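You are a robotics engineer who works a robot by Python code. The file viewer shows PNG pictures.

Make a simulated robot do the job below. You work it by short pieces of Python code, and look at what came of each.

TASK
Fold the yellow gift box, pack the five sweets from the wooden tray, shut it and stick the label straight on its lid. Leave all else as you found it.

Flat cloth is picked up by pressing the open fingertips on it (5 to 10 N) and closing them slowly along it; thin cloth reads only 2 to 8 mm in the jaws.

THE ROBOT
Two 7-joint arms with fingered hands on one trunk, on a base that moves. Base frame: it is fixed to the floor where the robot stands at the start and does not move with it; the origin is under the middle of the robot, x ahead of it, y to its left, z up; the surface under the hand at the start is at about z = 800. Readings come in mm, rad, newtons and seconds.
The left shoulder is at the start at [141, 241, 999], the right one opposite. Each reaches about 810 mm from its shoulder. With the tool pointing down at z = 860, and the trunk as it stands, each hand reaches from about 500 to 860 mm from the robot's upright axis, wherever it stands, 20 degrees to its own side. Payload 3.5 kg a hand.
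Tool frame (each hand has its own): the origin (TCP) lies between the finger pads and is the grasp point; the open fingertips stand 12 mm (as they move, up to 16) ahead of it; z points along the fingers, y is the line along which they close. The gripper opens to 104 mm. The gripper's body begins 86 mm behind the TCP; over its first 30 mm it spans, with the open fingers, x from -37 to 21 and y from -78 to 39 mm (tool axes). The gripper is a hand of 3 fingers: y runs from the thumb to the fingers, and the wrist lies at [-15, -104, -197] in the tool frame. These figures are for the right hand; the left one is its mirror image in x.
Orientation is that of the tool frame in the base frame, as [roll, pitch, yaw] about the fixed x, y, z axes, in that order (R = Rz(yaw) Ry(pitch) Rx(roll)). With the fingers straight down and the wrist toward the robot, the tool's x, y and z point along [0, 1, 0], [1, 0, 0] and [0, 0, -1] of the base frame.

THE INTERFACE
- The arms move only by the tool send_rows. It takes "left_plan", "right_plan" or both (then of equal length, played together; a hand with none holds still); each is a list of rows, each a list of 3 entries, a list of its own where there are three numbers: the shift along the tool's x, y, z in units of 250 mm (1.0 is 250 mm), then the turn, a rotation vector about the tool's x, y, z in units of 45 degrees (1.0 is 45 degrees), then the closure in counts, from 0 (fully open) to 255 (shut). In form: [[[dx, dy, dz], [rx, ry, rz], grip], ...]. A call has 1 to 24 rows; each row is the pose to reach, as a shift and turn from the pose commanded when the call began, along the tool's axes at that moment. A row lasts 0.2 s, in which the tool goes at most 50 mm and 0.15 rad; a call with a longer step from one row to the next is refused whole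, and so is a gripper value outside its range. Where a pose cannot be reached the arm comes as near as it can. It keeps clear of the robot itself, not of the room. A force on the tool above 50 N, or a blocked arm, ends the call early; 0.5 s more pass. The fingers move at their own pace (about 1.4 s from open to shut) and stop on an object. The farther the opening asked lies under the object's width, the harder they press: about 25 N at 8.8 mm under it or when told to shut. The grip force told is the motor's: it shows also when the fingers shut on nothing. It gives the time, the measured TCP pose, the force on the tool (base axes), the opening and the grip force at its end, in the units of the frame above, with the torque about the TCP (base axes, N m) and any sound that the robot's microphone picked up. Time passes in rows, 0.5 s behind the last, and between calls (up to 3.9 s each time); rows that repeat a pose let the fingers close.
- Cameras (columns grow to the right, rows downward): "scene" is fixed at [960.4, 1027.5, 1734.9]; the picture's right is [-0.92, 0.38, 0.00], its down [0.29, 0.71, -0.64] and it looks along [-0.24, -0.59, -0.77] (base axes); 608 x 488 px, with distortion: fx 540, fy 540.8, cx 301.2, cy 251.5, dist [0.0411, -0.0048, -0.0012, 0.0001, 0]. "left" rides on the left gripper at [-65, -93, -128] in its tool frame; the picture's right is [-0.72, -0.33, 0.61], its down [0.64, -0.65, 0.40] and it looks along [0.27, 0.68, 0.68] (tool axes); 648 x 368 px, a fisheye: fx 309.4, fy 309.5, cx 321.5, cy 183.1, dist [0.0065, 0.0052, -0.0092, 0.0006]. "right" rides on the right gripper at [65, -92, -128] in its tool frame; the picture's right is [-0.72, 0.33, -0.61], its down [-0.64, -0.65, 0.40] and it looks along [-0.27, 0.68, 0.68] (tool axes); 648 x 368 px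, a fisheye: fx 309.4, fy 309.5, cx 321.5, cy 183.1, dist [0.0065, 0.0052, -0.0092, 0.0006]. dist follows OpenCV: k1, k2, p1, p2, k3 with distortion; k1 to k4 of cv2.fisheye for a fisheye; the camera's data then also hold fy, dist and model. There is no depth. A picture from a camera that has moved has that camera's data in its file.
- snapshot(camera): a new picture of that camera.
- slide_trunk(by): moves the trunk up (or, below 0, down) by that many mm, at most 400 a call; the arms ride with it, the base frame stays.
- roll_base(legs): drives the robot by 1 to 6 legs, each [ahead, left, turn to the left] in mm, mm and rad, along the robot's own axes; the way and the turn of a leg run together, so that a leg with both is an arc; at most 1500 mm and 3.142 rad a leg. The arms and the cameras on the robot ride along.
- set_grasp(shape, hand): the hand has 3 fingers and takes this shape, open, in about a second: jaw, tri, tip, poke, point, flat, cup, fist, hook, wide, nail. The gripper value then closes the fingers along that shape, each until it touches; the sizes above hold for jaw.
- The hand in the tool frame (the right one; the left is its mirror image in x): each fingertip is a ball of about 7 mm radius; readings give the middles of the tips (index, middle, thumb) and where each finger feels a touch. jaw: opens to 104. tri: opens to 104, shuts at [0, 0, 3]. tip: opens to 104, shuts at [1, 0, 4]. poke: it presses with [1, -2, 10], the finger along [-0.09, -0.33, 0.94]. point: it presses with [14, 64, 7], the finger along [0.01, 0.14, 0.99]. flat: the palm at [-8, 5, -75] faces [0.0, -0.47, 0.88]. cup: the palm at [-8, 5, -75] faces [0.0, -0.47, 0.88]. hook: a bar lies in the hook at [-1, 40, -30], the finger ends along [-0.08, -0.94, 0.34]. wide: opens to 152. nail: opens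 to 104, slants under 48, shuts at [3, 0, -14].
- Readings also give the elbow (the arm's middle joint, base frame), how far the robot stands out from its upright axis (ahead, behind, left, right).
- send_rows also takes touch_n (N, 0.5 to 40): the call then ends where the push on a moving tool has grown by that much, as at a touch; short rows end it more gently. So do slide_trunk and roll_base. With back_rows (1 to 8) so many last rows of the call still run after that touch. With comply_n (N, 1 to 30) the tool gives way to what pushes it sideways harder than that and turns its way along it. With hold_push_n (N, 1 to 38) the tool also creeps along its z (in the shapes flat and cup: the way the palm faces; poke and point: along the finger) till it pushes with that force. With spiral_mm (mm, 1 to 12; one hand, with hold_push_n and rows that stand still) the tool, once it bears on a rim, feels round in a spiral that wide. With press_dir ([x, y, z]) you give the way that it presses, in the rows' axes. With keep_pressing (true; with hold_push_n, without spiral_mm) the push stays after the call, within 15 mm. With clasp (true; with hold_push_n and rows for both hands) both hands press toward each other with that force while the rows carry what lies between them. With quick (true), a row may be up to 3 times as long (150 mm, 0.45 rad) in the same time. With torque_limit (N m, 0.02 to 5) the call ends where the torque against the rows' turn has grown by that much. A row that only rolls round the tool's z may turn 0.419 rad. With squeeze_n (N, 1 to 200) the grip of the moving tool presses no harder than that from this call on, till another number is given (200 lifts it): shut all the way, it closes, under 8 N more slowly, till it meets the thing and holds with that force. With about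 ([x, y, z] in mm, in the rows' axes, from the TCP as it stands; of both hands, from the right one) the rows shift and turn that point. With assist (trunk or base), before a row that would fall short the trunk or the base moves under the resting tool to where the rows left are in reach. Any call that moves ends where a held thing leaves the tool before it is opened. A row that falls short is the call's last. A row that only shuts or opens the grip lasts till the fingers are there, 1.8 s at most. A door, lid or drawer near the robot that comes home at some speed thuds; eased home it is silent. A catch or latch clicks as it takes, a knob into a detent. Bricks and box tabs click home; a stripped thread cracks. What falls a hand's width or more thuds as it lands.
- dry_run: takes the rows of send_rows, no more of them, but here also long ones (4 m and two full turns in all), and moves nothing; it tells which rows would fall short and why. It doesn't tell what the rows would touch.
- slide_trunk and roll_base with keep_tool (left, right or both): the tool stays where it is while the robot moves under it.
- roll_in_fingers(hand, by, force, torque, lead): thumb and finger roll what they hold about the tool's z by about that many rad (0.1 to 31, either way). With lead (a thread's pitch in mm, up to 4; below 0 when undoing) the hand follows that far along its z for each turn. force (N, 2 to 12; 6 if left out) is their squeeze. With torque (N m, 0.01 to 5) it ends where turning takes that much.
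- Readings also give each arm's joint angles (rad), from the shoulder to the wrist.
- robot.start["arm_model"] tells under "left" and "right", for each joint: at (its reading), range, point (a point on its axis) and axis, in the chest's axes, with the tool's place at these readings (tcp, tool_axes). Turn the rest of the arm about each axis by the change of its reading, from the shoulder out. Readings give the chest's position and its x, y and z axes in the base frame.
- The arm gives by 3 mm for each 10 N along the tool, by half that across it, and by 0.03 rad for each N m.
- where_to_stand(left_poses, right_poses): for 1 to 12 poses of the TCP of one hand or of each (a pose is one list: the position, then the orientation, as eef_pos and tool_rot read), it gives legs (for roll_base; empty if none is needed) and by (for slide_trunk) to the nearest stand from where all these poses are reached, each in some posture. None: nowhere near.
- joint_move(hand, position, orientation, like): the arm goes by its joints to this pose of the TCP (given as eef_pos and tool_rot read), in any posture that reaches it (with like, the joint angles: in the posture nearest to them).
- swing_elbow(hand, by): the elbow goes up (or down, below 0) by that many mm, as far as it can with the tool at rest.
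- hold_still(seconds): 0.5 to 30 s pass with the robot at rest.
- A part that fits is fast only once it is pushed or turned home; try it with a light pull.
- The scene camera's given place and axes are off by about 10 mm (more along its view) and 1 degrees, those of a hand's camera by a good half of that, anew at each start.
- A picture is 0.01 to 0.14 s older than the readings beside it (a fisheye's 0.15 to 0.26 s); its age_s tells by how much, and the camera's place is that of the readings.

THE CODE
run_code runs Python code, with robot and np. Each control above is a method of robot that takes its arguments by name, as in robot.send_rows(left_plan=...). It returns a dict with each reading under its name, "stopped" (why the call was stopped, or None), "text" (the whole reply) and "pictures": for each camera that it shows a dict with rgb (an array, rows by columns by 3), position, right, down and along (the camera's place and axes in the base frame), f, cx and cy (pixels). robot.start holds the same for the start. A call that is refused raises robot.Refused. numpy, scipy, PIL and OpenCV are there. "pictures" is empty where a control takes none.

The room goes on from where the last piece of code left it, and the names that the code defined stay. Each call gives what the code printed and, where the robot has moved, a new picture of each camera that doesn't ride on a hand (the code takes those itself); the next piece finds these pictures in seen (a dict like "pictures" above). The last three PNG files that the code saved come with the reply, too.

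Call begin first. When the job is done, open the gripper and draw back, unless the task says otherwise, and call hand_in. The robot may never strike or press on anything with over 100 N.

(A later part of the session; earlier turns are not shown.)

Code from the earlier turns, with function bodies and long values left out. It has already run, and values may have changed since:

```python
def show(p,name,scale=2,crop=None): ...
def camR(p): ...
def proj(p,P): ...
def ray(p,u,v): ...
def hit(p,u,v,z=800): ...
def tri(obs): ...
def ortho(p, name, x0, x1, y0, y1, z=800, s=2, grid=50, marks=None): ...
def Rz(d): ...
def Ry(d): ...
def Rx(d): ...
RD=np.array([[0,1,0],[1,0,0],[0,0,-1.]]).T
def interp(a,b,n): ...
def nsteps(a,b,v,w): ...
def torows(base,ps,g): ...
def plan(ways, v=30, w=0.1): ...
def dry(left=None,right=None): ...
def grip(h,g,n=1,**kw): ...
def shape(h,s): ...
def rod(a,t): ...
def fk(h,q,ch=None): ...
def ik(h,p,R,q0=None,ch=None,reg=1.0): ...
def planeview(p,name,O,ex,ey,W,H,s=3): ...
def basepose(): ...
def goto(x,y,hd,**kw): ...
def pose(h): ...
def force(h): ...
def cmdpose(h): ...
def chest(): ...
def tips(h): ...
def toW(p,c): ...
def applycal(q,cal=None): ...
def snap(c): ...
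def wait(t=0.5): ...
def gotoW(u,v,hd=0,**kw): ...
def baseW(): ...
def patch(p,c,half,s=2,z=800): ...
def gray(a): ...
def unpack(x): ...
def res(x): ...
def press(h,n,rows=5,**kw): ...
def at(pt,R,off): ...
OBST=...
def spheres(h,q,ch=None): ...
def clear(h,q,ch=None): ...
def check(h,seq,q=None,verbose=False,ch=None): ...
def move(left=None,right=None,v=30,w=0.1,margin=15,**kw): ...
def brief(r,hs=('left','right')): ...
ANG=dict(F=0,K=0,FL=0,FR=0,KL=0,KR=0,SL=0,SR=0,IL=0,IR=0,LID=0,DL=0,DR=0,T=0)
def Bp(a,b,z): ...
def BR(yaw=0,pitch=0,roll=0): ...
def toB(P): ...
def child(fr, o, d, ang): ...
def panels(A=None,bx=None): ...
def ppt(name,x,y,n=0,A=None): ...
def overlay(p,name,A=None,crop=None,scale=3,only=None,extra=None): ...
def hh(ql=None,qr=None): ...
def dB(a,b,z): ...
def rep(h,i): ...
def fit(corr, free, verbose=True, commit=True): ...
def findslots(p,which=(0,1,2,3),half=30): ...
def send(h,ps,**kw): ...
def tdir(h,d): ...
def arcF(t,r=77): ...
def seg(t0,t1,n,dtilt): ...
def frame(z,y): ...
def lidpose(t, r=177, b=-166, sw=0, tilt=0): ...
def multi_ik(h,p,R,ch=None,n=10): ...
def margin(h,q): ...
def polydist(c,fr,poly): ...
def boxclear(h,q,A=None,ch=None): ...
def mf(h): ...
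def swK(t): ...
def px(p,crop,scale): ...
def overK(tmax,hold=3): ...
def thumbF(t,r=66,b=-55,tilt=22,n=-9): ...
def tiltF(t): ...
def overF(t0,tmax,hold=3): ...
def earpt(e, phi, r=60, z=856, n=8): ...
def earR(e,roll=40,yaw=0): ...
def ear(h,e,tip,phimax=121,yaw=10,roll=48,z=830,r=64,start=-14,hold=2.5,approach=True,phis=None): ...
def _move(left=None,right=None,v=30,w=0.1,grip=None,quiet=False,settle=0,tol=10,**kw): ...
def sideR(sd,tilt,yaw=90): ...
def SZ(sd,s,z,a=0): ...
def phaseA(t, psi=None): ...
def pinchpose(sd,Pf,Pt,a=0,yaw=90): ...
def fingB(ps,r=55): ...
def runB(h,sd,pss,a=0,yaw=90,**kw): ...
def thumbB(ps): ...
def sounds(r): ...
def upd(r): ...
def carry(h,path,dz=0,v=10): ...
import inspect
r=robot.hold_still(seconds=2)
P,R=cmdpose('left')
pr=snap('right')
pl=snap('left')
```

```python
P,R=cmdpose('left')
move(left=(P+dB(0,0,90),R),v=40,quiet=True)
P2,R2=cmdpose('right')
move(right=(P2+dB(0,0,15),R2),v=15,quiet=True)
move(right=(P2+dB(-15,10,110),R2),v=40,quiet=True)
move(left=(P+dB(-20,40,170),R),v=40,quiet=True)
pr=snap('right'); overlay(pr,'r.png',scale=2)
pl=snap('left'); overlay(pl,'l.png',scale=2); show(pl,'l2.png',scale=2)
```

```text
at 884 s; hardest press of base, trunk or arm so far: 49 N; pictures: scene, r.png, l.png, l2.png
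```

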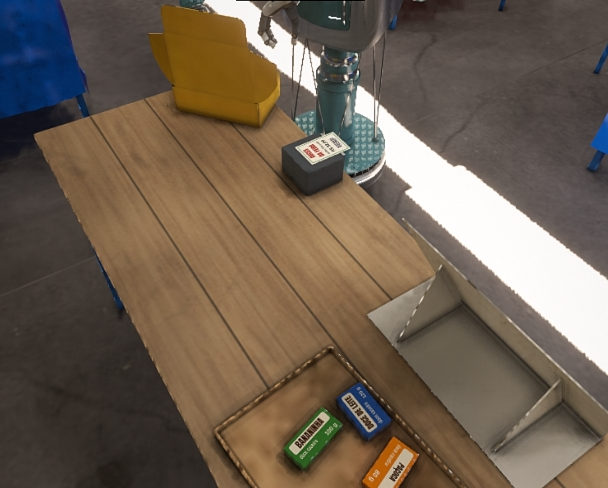

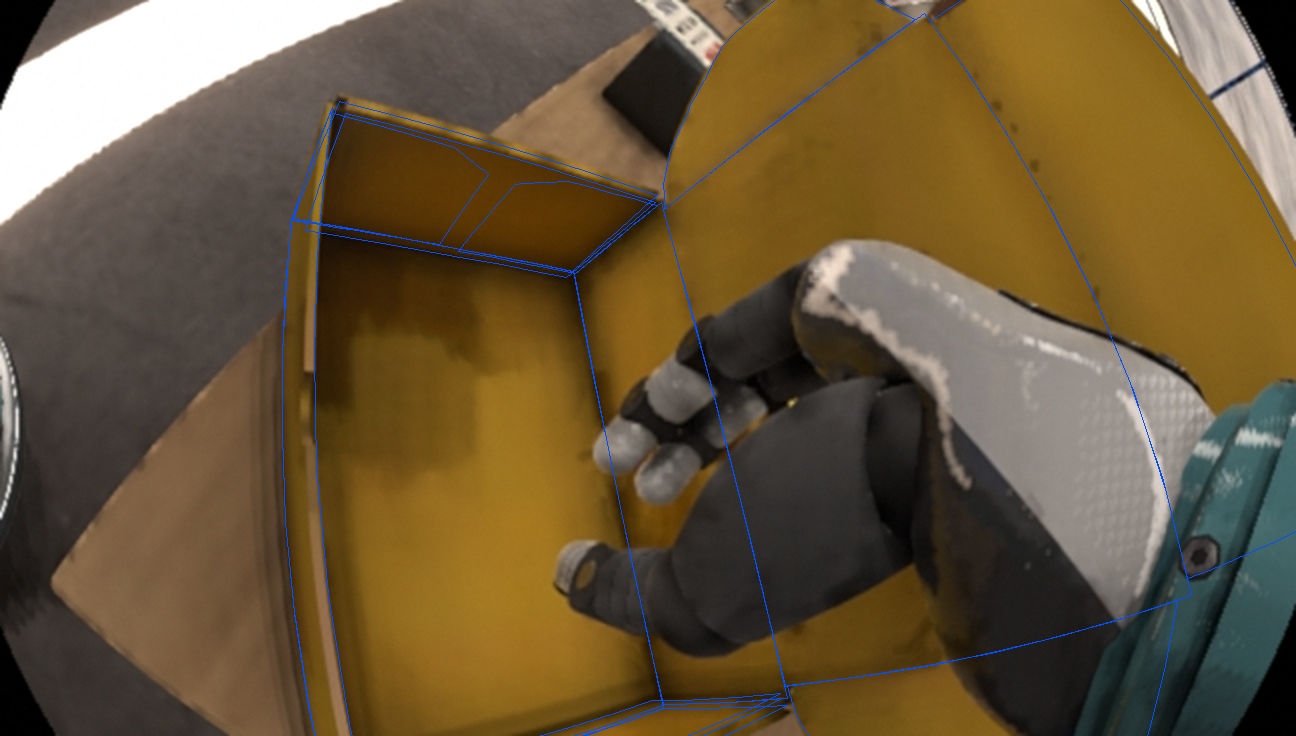

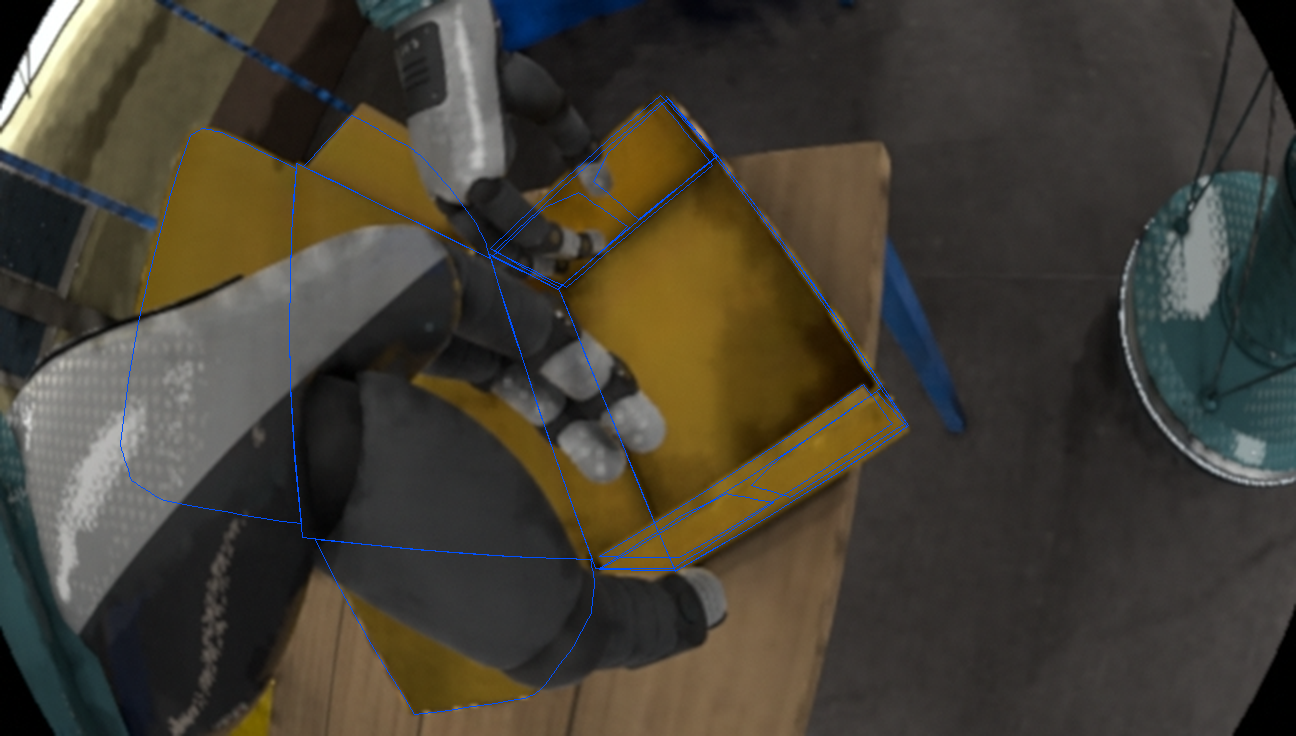

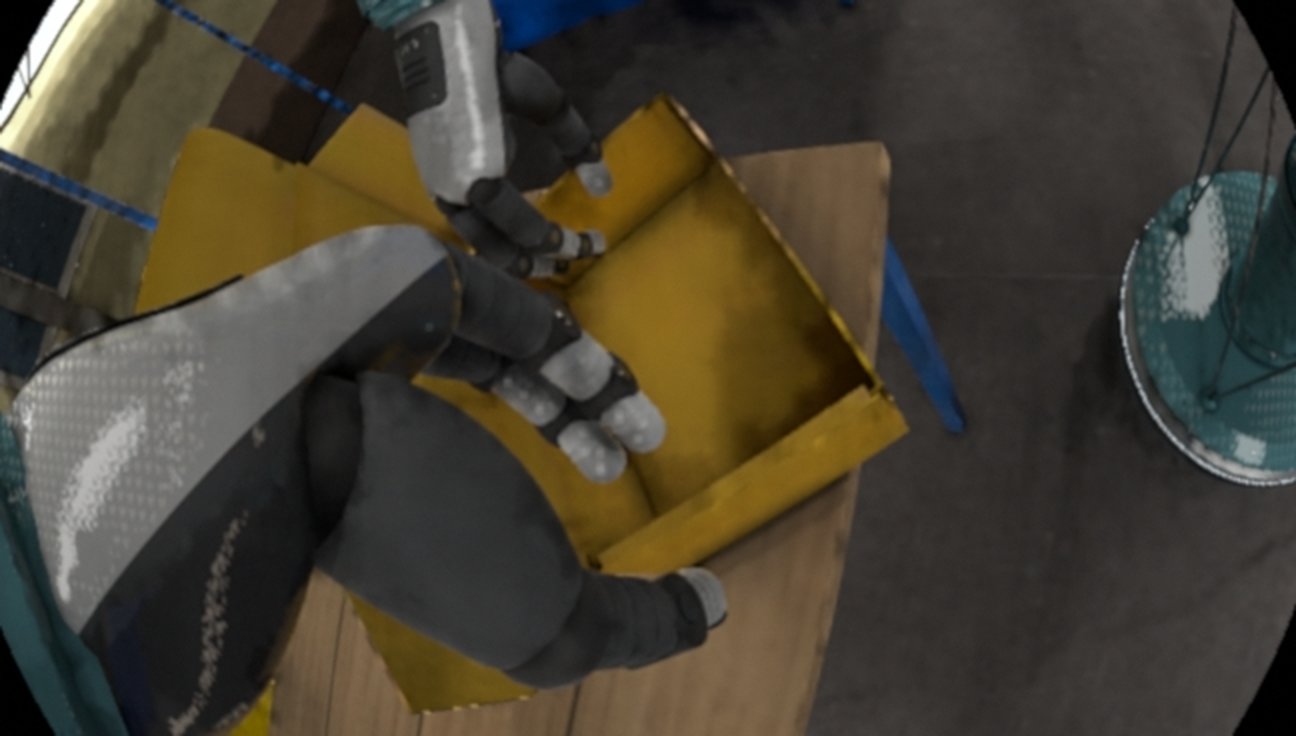

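```python
ANG['SL']=90; ANG['IL']=180
p_=snap('scene')
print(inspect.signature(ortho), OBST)
ortho(p_,'o1.png',-500,2500,-2000,1500,0,0.3)
ortho(pl,'o2.png',-500,2500,-2000,1500,0,0.3)
ortho(pr,'o3.png',-500,2500,-2000,1500,0,0.3)
```

```text
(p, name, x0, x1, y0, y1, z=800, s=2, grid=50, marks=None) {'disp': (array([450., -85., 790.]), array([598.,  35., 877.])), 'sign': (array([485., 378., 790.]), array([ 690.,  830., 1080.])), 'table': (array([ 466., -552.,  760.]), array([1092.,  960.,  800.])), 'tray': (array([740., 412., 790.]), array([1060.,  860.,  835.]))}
at 884 s; hardest press of base, trunk or arm so far: 49 N; pictures: o1.png, o2.png, o3.png
```

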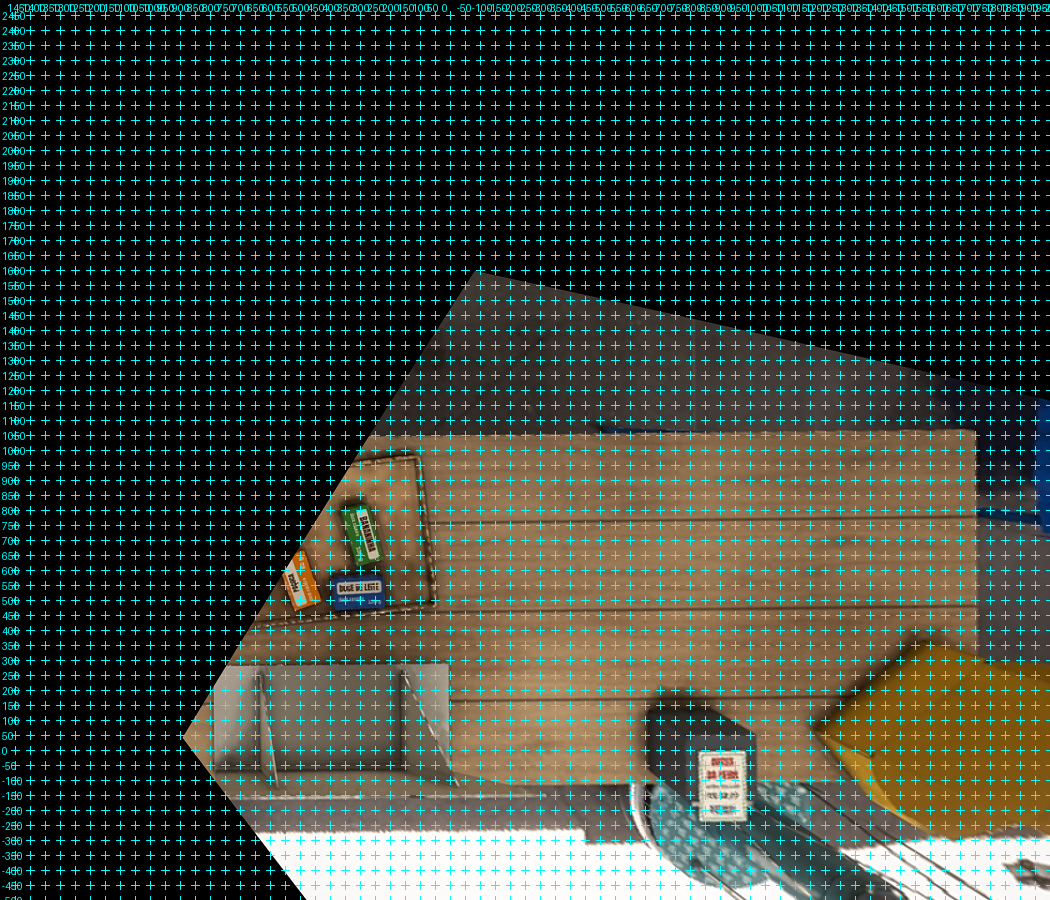

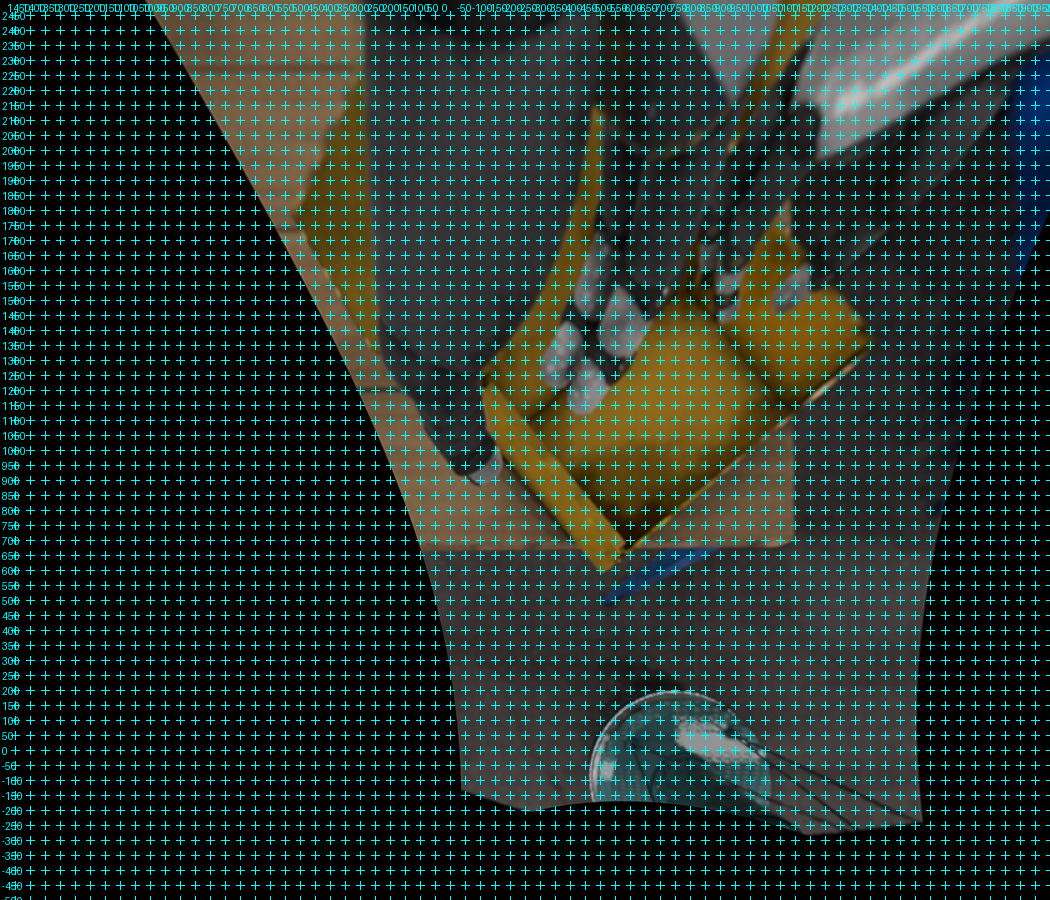

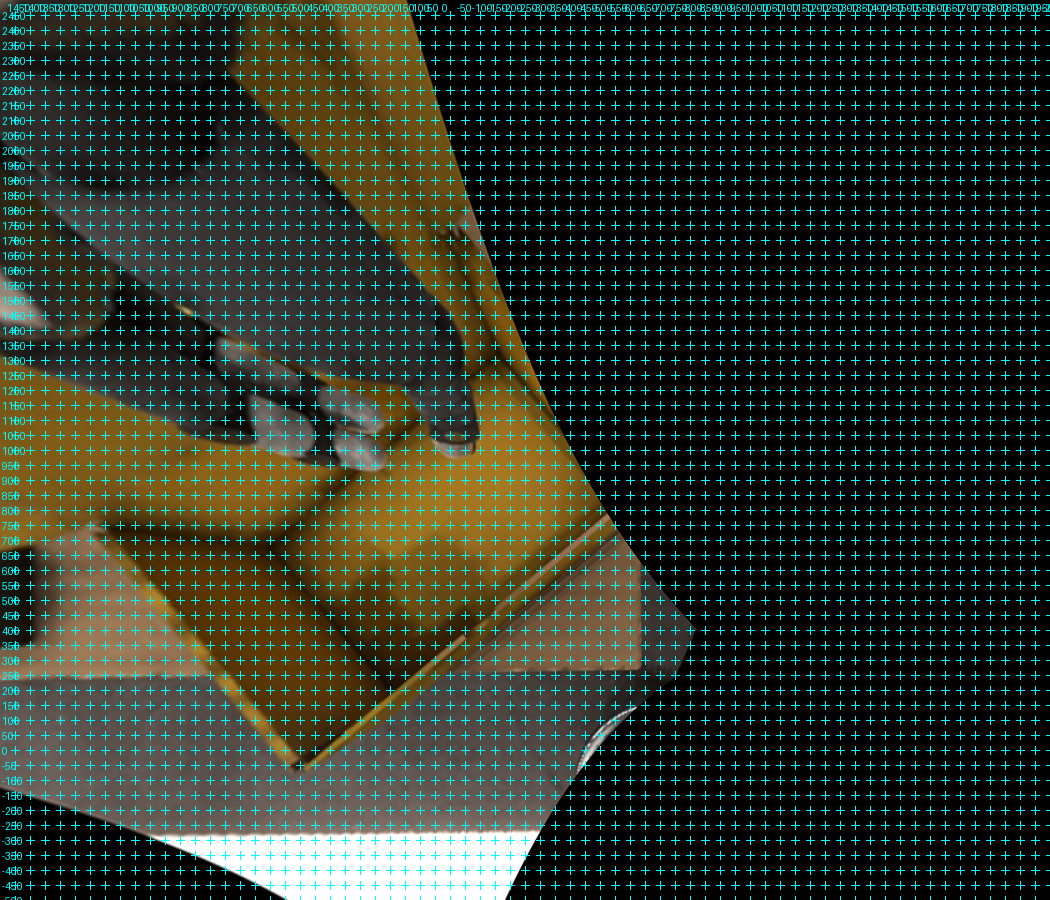

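```python
P2,R2=cmdpose('right')
move(right=(P2+dB(-50,-60,110),R2),v=50,quiet=True)
Rv=Rz(5)@Ry(-25)@RD
print(RD,Rv)
move(right=(np.array([600,-720,1150.]),Rv),v=50,w=0.14,quiet=True)
pr=snap('right'); show(pr,'r.png',scale=2)
ortho(pr,'o3.png',-500,3500,-2500,1500,0,0.25,grid=250)
Rv2=Rz(35)@Ry(-25)@RD
move(right=(np.array([640,-720,1250.]),Rv2),v=50,w=0.14,quiet=True)
pr2=snap('right'); show(pr2,'r2.png',scale=2)
```

```text
[[ 0.  1.  0.]
 [ 1.  0.  0.]
 [ 0.  0. -1.]] [[-0.1  0.9  0.4]
 [ 1.   0.1  0. ]
 [ 0.   0.4 -0.9]]
at 890 s; hardest press of base, trunk or arm so far: 49 N; pictures: scene, r.png, o3.png, r2.png
```

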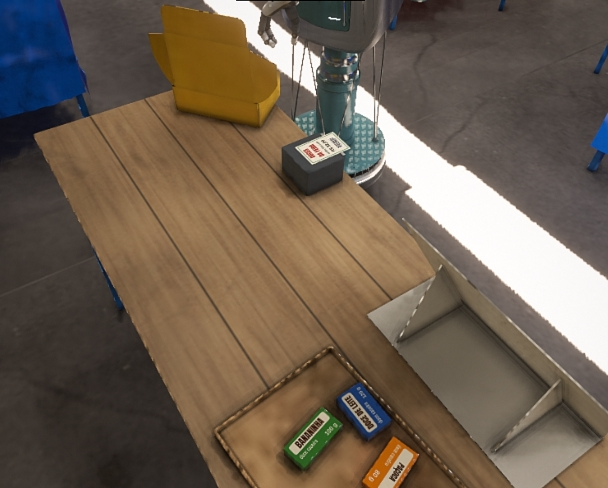

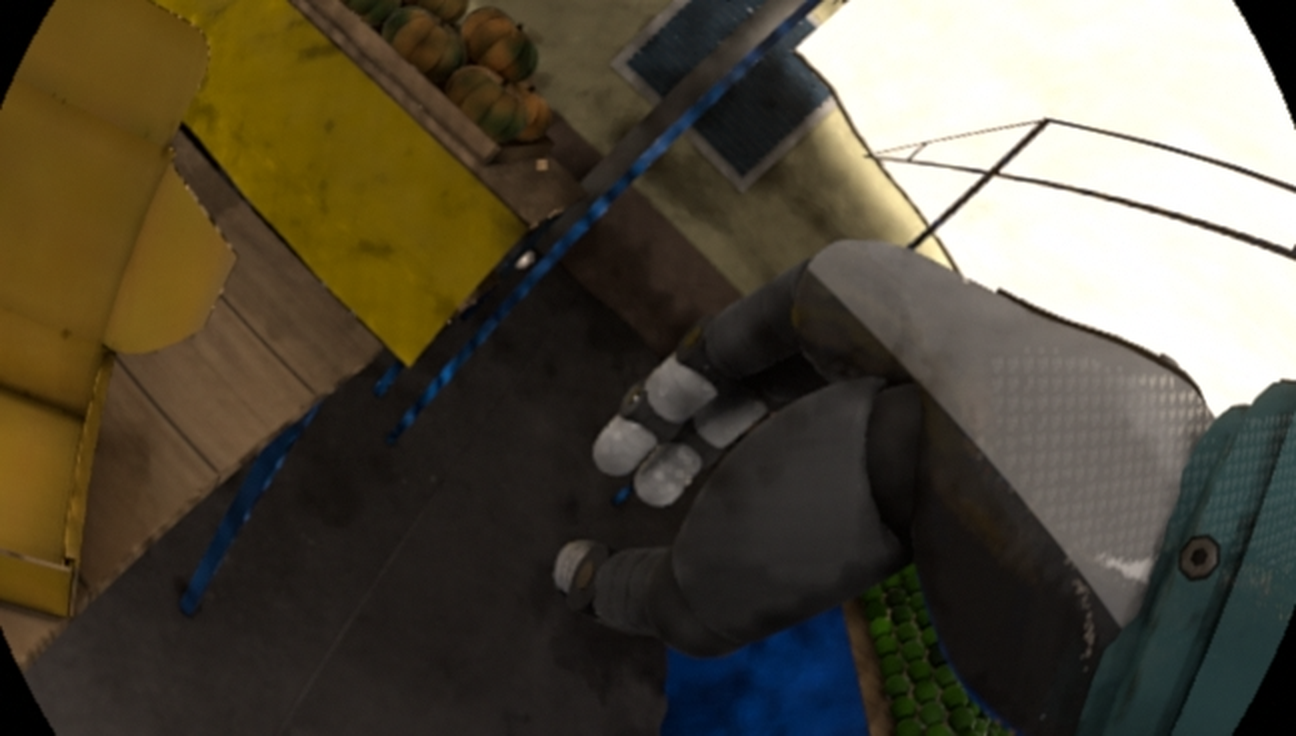

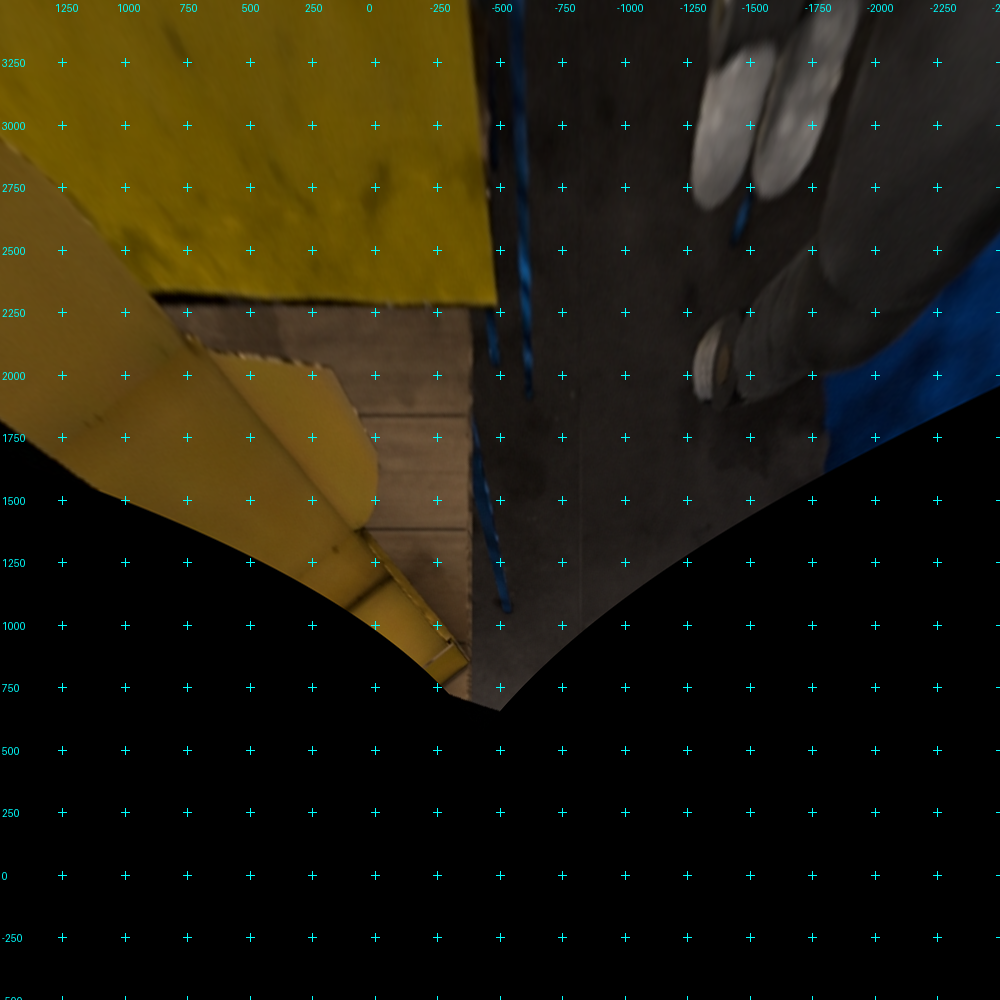

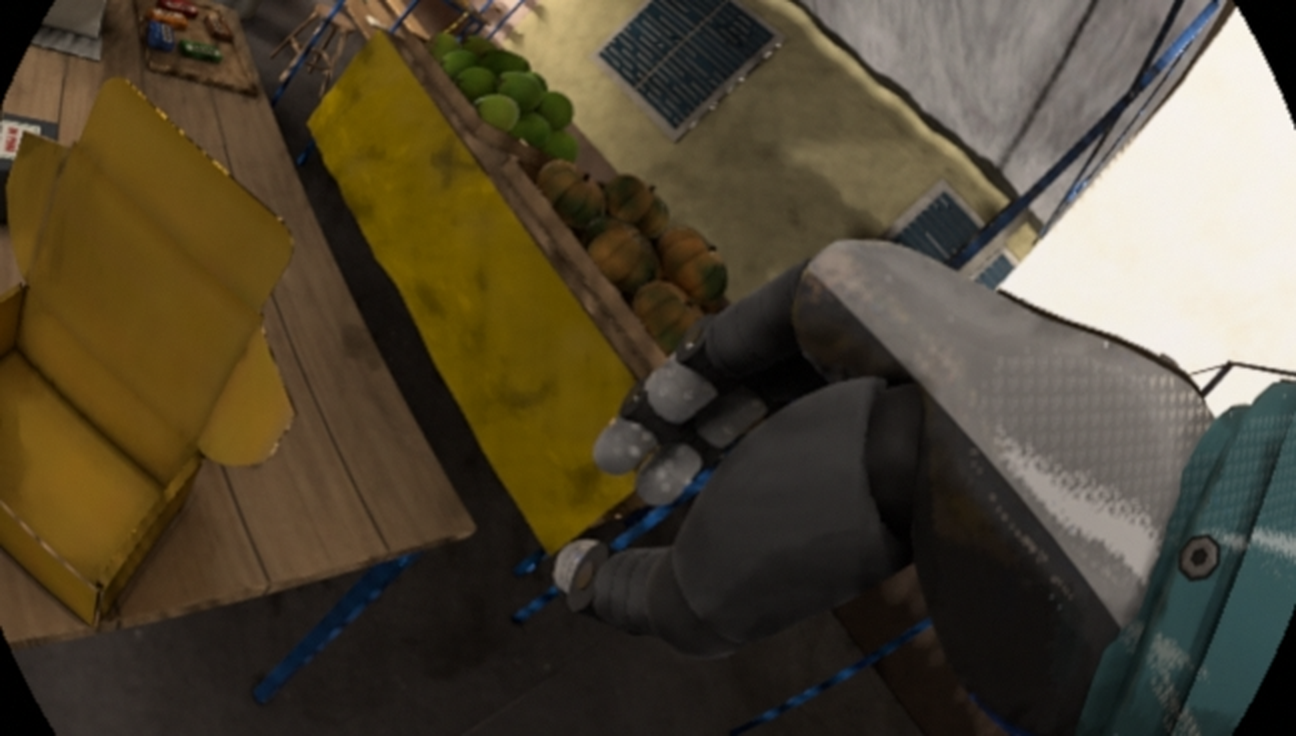

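```python
for q in [(390/2*2/2,437/2),(378/2,393/2)]: pass
print('pole',hit(pr,(392/2,440/2),0).round(),'leg',hit(pr,(380/2,392/2),0).round(),hit(pr2,(516/2,620/2),0).round(),hit(pr2,(518/2,572/2),0).round(),'far leg',hit(pr2,(300/2,163/2),0).round(),hit(pr2,(273/2,103/2),0).round())
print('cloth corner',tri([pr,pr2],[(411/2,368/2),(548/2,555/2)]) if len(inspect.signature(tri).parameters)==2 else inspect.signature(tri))
print(sideR(1,0,88).round(2),sideR(-1,0,88).round(2))
def wallpose(sd,z,a=15): return (Bp(a,sd*121,z),sideR(sd,0,88))
move(right=(np.array([600,-640,1100.]),Rz(80)@RD),v=50,w=0.14,quiet=True)
grip('right',150); grip('left',150)
move(left=wallpose(1,960,5),right=wallpose(-1,960,5),v=40,w=0.14,quiet=True)
pl=snap('left'); overlay(pl,'l.png',scale=2)
pr=snap('right'); overlay(pr,'r.png',scale=2)
```

```text
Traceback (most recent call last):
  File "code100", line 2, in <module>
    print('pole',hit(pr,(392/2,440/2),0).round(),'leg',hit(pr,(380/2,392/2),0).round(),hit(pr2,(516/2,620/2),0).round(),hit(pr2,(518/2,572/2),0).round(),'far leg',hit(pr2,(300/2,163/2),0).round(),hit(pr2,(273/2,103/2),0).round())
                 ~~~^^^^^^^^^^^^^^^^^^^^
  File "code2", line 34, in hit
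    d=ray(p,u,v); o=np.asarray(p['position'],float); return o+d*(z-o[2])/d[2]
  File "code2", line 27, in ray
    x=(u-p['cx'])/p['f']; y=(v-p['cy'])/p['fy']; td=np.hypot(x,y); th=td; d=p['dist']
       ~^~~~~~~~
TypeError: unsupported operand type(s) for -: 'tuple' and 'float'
at 890 s; hardest press of base, trunk or arm so far: 49 N; pictures: none, as the robot has not moved
```

```python
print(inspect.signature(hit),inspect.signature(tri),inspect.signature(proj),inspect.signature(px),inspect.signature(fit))
print('pole',hit(pr,392/2,440/2,0).round(),'leg',hit(pr,380/2,392/2,0).round(),hit(pr2,516/2,620/2,0).round(),hit(pr2,518/2,572/2,0).round(),'far leg',hit(pr2,300/2,163/2,0).round(),hit(pr2,273/2,103/2,0).round())
print(sideR(1,0,88).round(2),sideR(-1,0,88).round(2))
def wallpose(sd,z,a=15): return (Bp(a,sd*121,z),sideR(sd,0,88))
move(right=(np.array([600,-640,1100.]),Rz(80)@RD),v=50,w=0.14,quiet=True)
grip('right',150); grip('left',150)
move(left=wallpose(1,960,5),right=wallpose(-1,960,5),v=40,w=0.14,quiet=True)
pl=snap('left'); overlay(pl,'l.png',scale=2)
pr=snap('right'); overlay(pr,'r.png',scale=2)
```

```text
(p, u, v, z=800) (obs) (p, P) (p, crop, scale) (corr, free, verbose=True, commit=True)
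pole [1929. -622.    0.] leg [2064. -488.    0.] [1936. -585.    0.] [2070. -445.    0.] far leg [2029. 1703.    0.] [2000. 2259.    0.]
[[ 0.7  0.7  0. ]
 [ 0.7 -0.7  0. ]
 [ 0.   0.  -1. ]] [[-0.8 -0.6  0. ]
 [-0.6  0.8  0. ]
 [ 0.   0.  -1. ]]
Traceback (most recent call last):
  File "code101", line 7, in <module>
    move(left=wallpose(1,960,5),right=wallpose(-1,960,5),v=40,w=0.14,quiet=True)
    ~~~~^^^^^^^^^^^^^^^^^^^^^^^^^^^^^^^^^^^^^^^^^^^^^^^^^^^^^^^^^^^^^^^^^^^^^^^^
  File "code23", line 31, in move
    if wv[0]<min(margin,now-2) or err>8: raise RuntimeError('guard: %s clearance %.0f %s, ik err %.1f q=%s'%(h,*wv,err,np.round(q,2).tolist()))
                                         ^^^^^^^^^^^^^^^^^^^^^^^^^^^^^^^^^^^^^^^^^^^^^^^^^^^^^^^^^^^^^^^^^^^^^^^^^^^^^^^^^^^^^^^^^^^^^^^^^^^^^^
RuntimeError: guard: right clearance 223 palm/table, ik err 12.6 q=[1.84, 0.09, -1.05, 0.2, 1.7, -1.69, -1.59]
at 893 s; hardest press of base, trunk or arm so far: 49 N; pictures: scene
```

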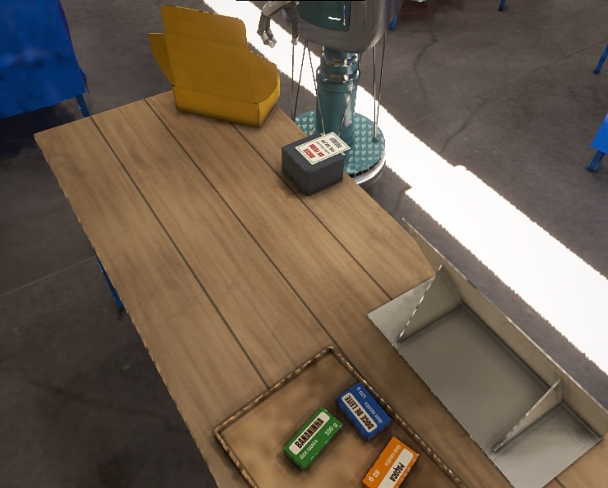

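```python
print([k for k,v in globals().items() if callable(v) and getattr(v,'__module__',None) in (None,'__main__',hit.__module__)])
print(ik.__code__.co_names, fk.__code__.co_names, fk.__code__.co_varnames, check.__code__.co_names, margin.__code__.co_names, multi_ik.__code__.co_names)
for h in ['left','right']:
    print(h,[np.round(j['range'],2) for j in robot.start['arm_model'][h]['joints']] if 'joints' in robot.start['arm_model'][h] else robot.start['arm_model'][h])
```

```text
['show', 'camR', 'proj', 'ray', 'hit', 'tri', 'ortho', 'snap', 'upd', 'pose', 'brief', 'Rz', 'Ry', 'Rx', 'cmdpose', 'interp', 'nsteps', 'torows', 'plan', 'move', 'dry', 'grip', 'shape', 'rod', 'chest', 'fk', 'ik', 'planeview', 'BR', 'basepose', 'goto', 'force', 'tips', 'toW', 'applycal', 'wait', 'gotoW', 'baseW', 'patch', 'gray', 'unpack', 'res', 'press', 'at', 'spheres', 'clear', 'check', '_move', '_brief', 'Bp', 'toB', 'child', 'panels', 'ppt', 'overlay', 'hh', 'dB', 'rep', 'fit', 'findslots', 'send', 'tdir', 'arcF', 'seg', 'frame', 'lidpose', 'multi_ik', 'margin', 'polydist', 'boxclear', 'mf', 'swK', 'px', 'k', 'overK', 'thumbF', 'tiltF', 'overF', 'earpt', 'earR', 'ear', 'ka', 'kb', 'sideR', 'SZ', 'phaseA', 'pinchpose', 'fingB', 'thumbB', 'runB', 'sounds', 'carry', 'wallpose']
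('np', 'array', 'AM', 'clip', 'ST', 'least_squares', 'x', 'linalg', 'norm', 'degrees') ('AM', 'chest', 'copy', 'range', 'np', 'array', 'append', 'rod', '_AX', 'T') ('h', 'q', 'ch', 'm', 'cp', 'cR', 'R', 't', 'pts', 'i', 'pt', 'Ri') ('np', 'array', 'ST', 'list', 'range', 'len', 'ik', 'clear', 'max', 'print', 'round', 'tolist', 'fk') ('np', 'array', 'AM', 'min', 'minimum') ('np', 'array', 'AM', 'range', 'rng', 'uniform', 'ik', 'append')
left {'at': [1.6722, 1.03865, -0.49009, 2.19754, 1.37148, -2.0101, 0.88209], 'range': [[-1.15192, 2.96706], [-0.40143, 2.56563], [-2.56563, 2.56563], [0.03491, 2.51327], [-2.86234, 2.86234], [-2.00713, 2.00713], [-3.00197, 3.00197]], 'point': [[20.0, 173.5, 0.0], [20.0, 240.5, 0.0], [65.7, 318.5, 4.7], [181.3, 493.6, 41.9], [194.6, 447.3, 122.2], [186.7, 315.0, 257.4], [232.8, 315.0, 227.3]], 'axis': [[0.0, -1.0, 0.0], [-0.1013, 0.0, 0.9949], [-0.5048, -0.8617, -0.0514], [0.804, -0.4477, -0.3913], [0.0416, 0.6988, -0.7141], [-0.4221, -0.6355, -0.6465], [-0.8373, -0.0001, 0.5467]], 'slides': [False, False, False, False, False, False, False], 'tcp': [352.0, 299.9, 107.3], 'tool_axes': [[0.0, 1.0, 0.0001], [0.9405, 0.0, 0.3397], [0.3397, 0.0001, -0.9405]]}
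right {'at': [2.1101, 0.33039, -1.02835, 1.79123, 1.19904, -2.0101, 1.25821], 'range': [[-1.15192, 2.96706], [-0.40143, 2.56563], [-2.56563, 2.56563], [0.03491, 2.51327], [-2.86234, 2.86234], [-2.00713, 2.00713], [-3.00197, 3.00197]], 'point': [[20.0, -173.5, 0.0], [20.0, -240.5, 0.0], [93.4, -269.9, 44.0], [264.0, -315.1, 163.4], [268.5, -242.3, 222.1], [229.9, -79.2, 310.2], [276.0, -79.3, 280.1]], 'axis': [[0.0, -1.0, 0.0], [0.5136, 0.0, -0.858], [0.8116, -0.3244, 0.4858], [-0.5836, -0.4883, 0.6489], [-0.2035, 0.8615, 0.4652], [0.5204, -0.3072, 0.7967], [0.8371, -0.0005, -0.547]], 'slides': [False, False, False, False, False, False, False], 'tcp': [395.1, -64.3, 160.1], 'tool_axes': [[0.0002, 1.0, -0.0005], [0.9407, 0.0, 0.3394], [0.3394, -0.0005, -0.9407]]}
at 893 s; hardest press of base, trunk or arm so far: 49 N; pictures: none, as the robot has not moved
```

```python
Pl,Rl=cmdpose('left'); Pr,Rr_=cmdpose('right')
move(left=(Pl+dB(-70,0,10),Rl),right=(np.array([500,-660,1050.]),Rr_),v=50,quiet=True)
gotoW(162,-759,40); print(baseW())
print([toB(pose(h)[0]).round() for h in ['left','right']])
move(left=wallpose(1,960,5),right=wallpose(-1,960,5),v=40,w=0.14,quiet=True)
pl=snap('left'); overlay(pl,'l.png',scale=2)
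pr=snap('right'); overlay(pr,'r.png',scale=2)
```

```text
[290.4, -718.6, 0.875] None
[ 158.6 -758.7   39.9]
[array([ -33.,  111., 1015.]), array([ -84., -210., 1050.])]
at 899 s; hardest press of base, trunk or arm so far: 49 N; pictures: scene, l.png, r.png
```

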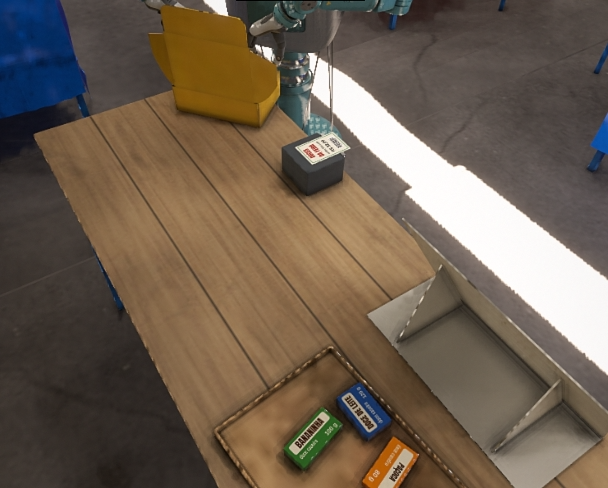

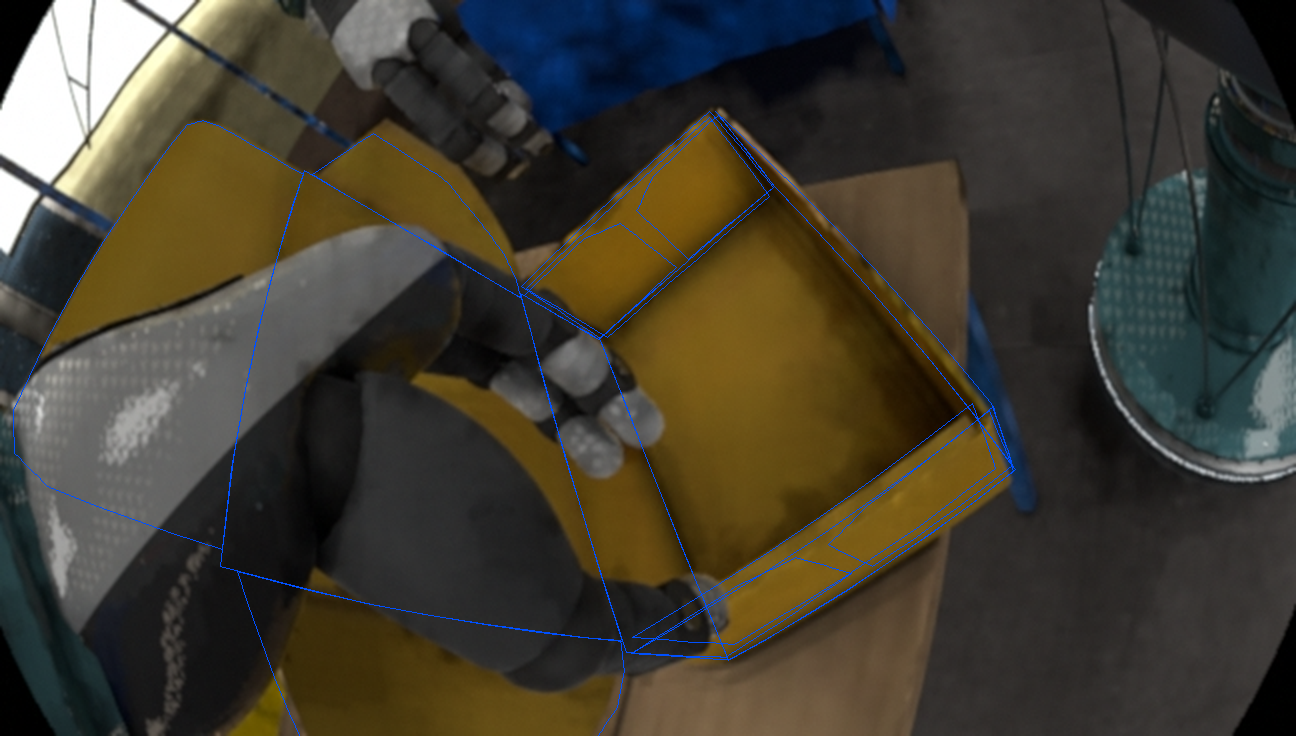

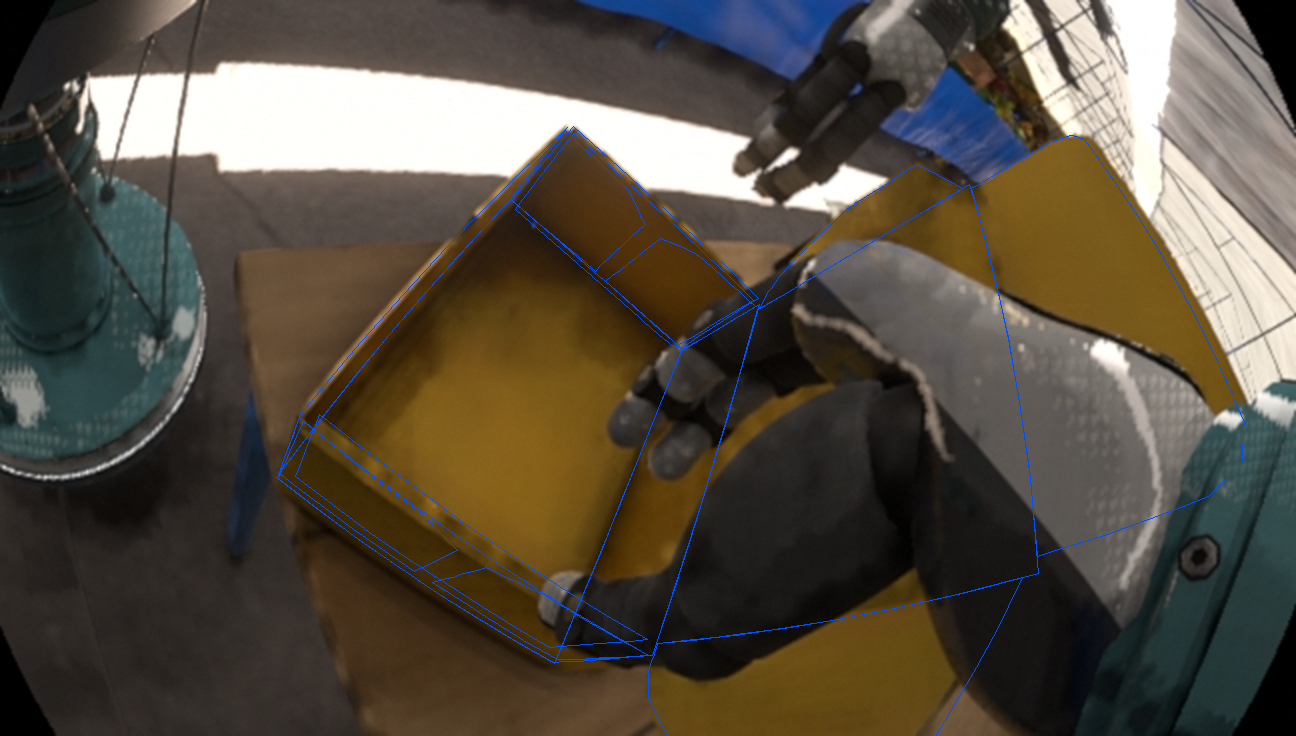

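```python
move(left=wallpose(1,856,18),right=wallpose(-1,856,18),v=30,quiet=True)
print(force('left').round(1),force('right').round(1))
def grip2(g,n=1,**kw):
    rows=[[[0,0,0],[0,0,0],int(g)]]*n
    r=robot.send_rows(left_plan=rows,right_plan=rows,**kw); upd(r)
    return r
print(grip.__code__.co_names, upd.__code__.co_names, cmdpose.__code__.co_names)
grip('left',205); grip('right',205)
grip('left',255,2,squeeze_n=18); grip('right',255,2,squeeze_n=18)
for h in ['left','right']: print(h,force(h).round(1),[toB(t).round(0) for t in tips(h)])
move(left=wallpose(1,866,18),right=wallpose(-1,866,18),v=10,quiet=True)
move(left=wallpose(1,900,18),right=wallpose(-1,900,18),v=20,quiet=True)
for h in ['left','right']: print(h,force(h).round(1),[toB(t).round(0) for t in tips(h)])
pl=snap('left'); show(pl,'l.png',scale=2)
p_=snap('scene'); overlay(p_,'s.png',crop=(130,0,330,150),scale=5)
```

```text
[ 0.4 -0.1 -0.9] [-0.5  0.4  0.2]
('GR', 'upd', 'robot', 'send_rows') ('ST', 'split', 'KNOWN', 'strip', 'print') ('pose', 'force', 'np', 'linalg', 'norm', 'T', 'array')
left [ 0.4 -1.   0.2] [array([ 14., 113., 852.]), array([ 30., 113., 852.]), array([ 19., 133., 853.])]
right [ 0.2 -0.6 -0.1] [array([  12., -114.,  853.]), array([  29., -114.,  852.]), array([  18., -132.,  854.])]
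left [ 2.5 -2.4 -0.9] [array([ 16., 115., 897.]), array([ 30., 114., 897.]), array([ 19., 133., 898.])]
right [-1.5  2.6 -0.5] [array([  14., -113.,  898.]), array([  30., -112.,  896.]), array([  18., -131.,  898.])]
at 909 s; hardest press of base, trunk or arm so far: 49 N; pictures: scene, l.png, s.png
```

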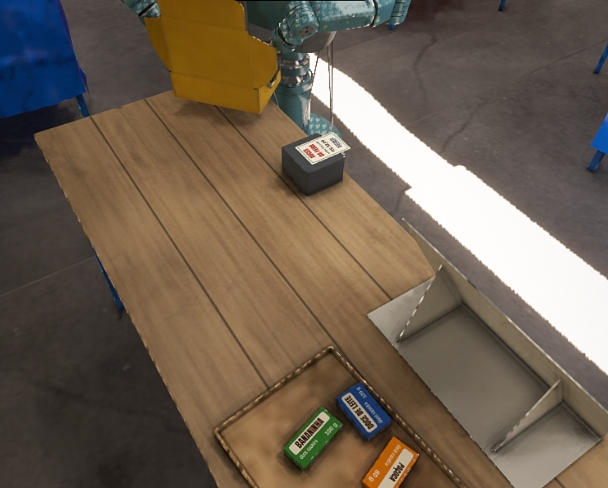

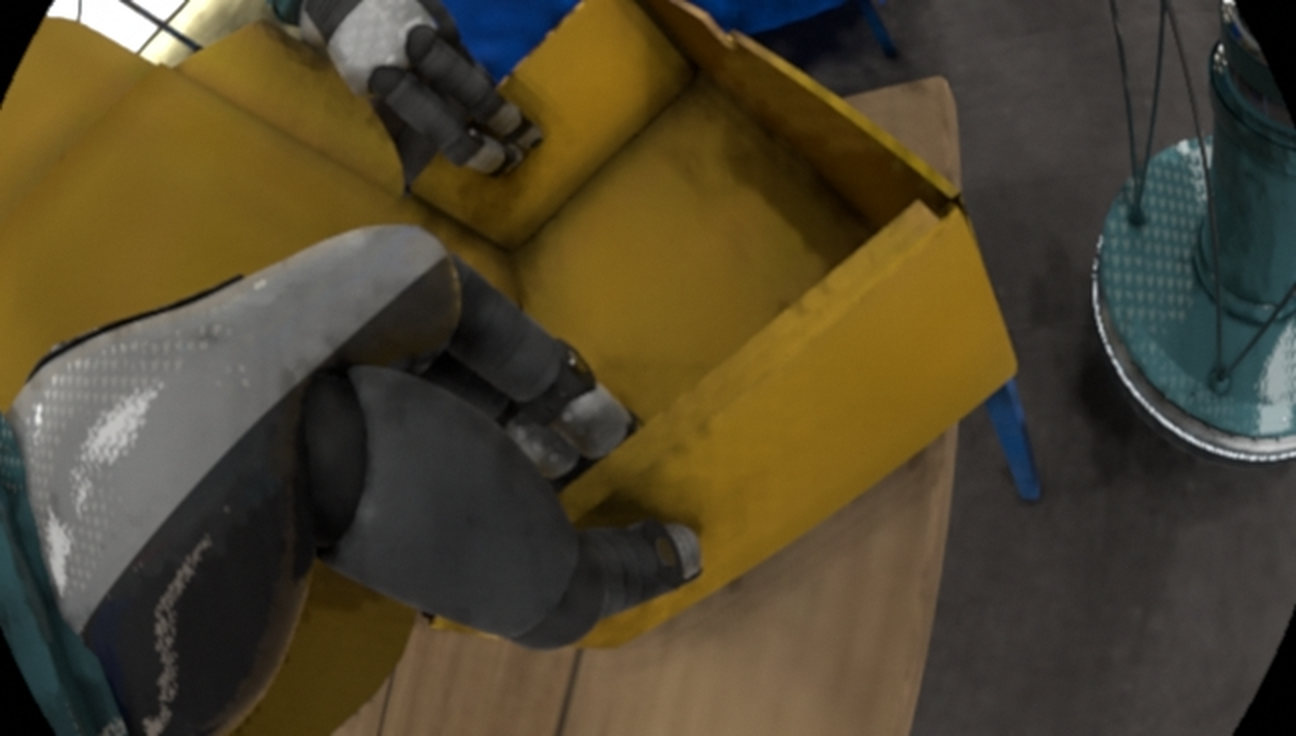

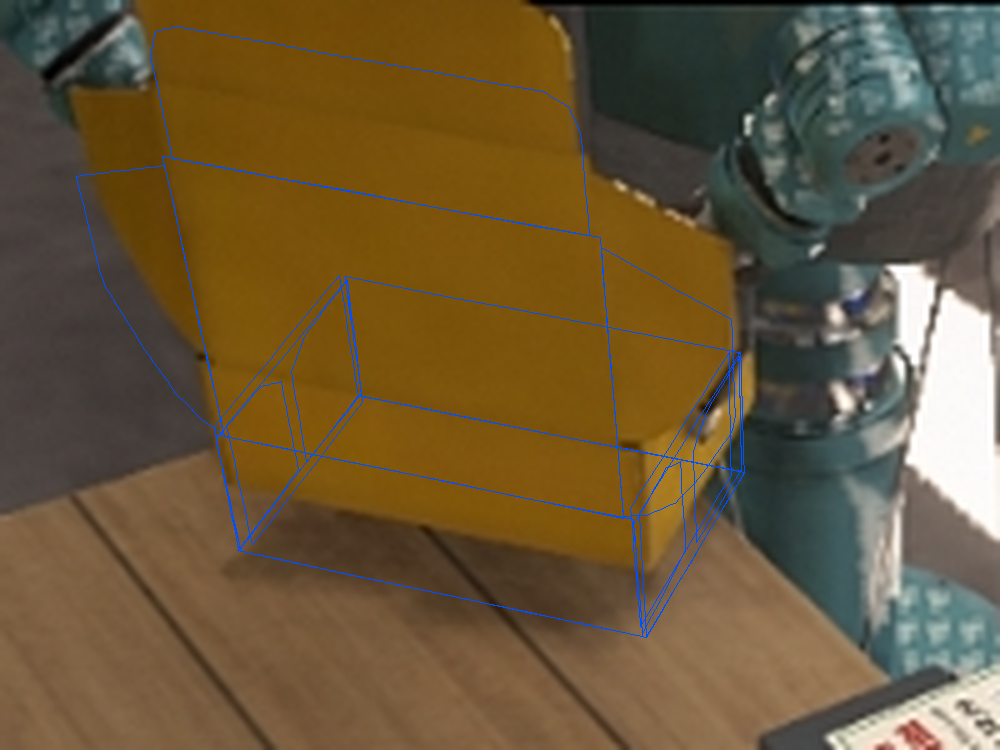

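```python
for wp in [(400,-960,65),(780,-1000,90),(1200,-960,120)]:
    gotoW(*wp); print(baseW(),[ (pose(h)[0].round(),force(h).round(1)) for h in ['left','right']])
pl=snap('left'); show(pl,'l.png',scale=2)
pr=snap('right'); show(pr,'r.png',scale=2)
```

```text
[568.8, -872.7, 1.313] None
[ 405.3 -959.6   65. ] [(array([ 532., -402.,  900.]), array([ 4. , -1.9, -0.7])), (array([ 751., -502.,  900.]), array([-4.1,  1.7, -0.9]))]
[932.2, -845.1, 1.75] None
[ 767.8 -996.8   90.1] [(array([ 652., -438.,  901.]), array([ 2.3, -0.9, -0.9])), (array([ 893., -438.,  900.]), array([-1.2,  0.3, -1.4]))]
[1348.0, -737.2, 2.265] None
[1196.1 -964.3  119.6] [(array([ 822., -533.,  901.]), array([ 1.4,  0.1, -0.6])), (array([1031., -416.,  900.]), array([-0.4, -0.4, -0.6]))]
at 920 s; hardest press of base, trunk or arm so far: 49 N; pictures: scene, l.png, r.png
```

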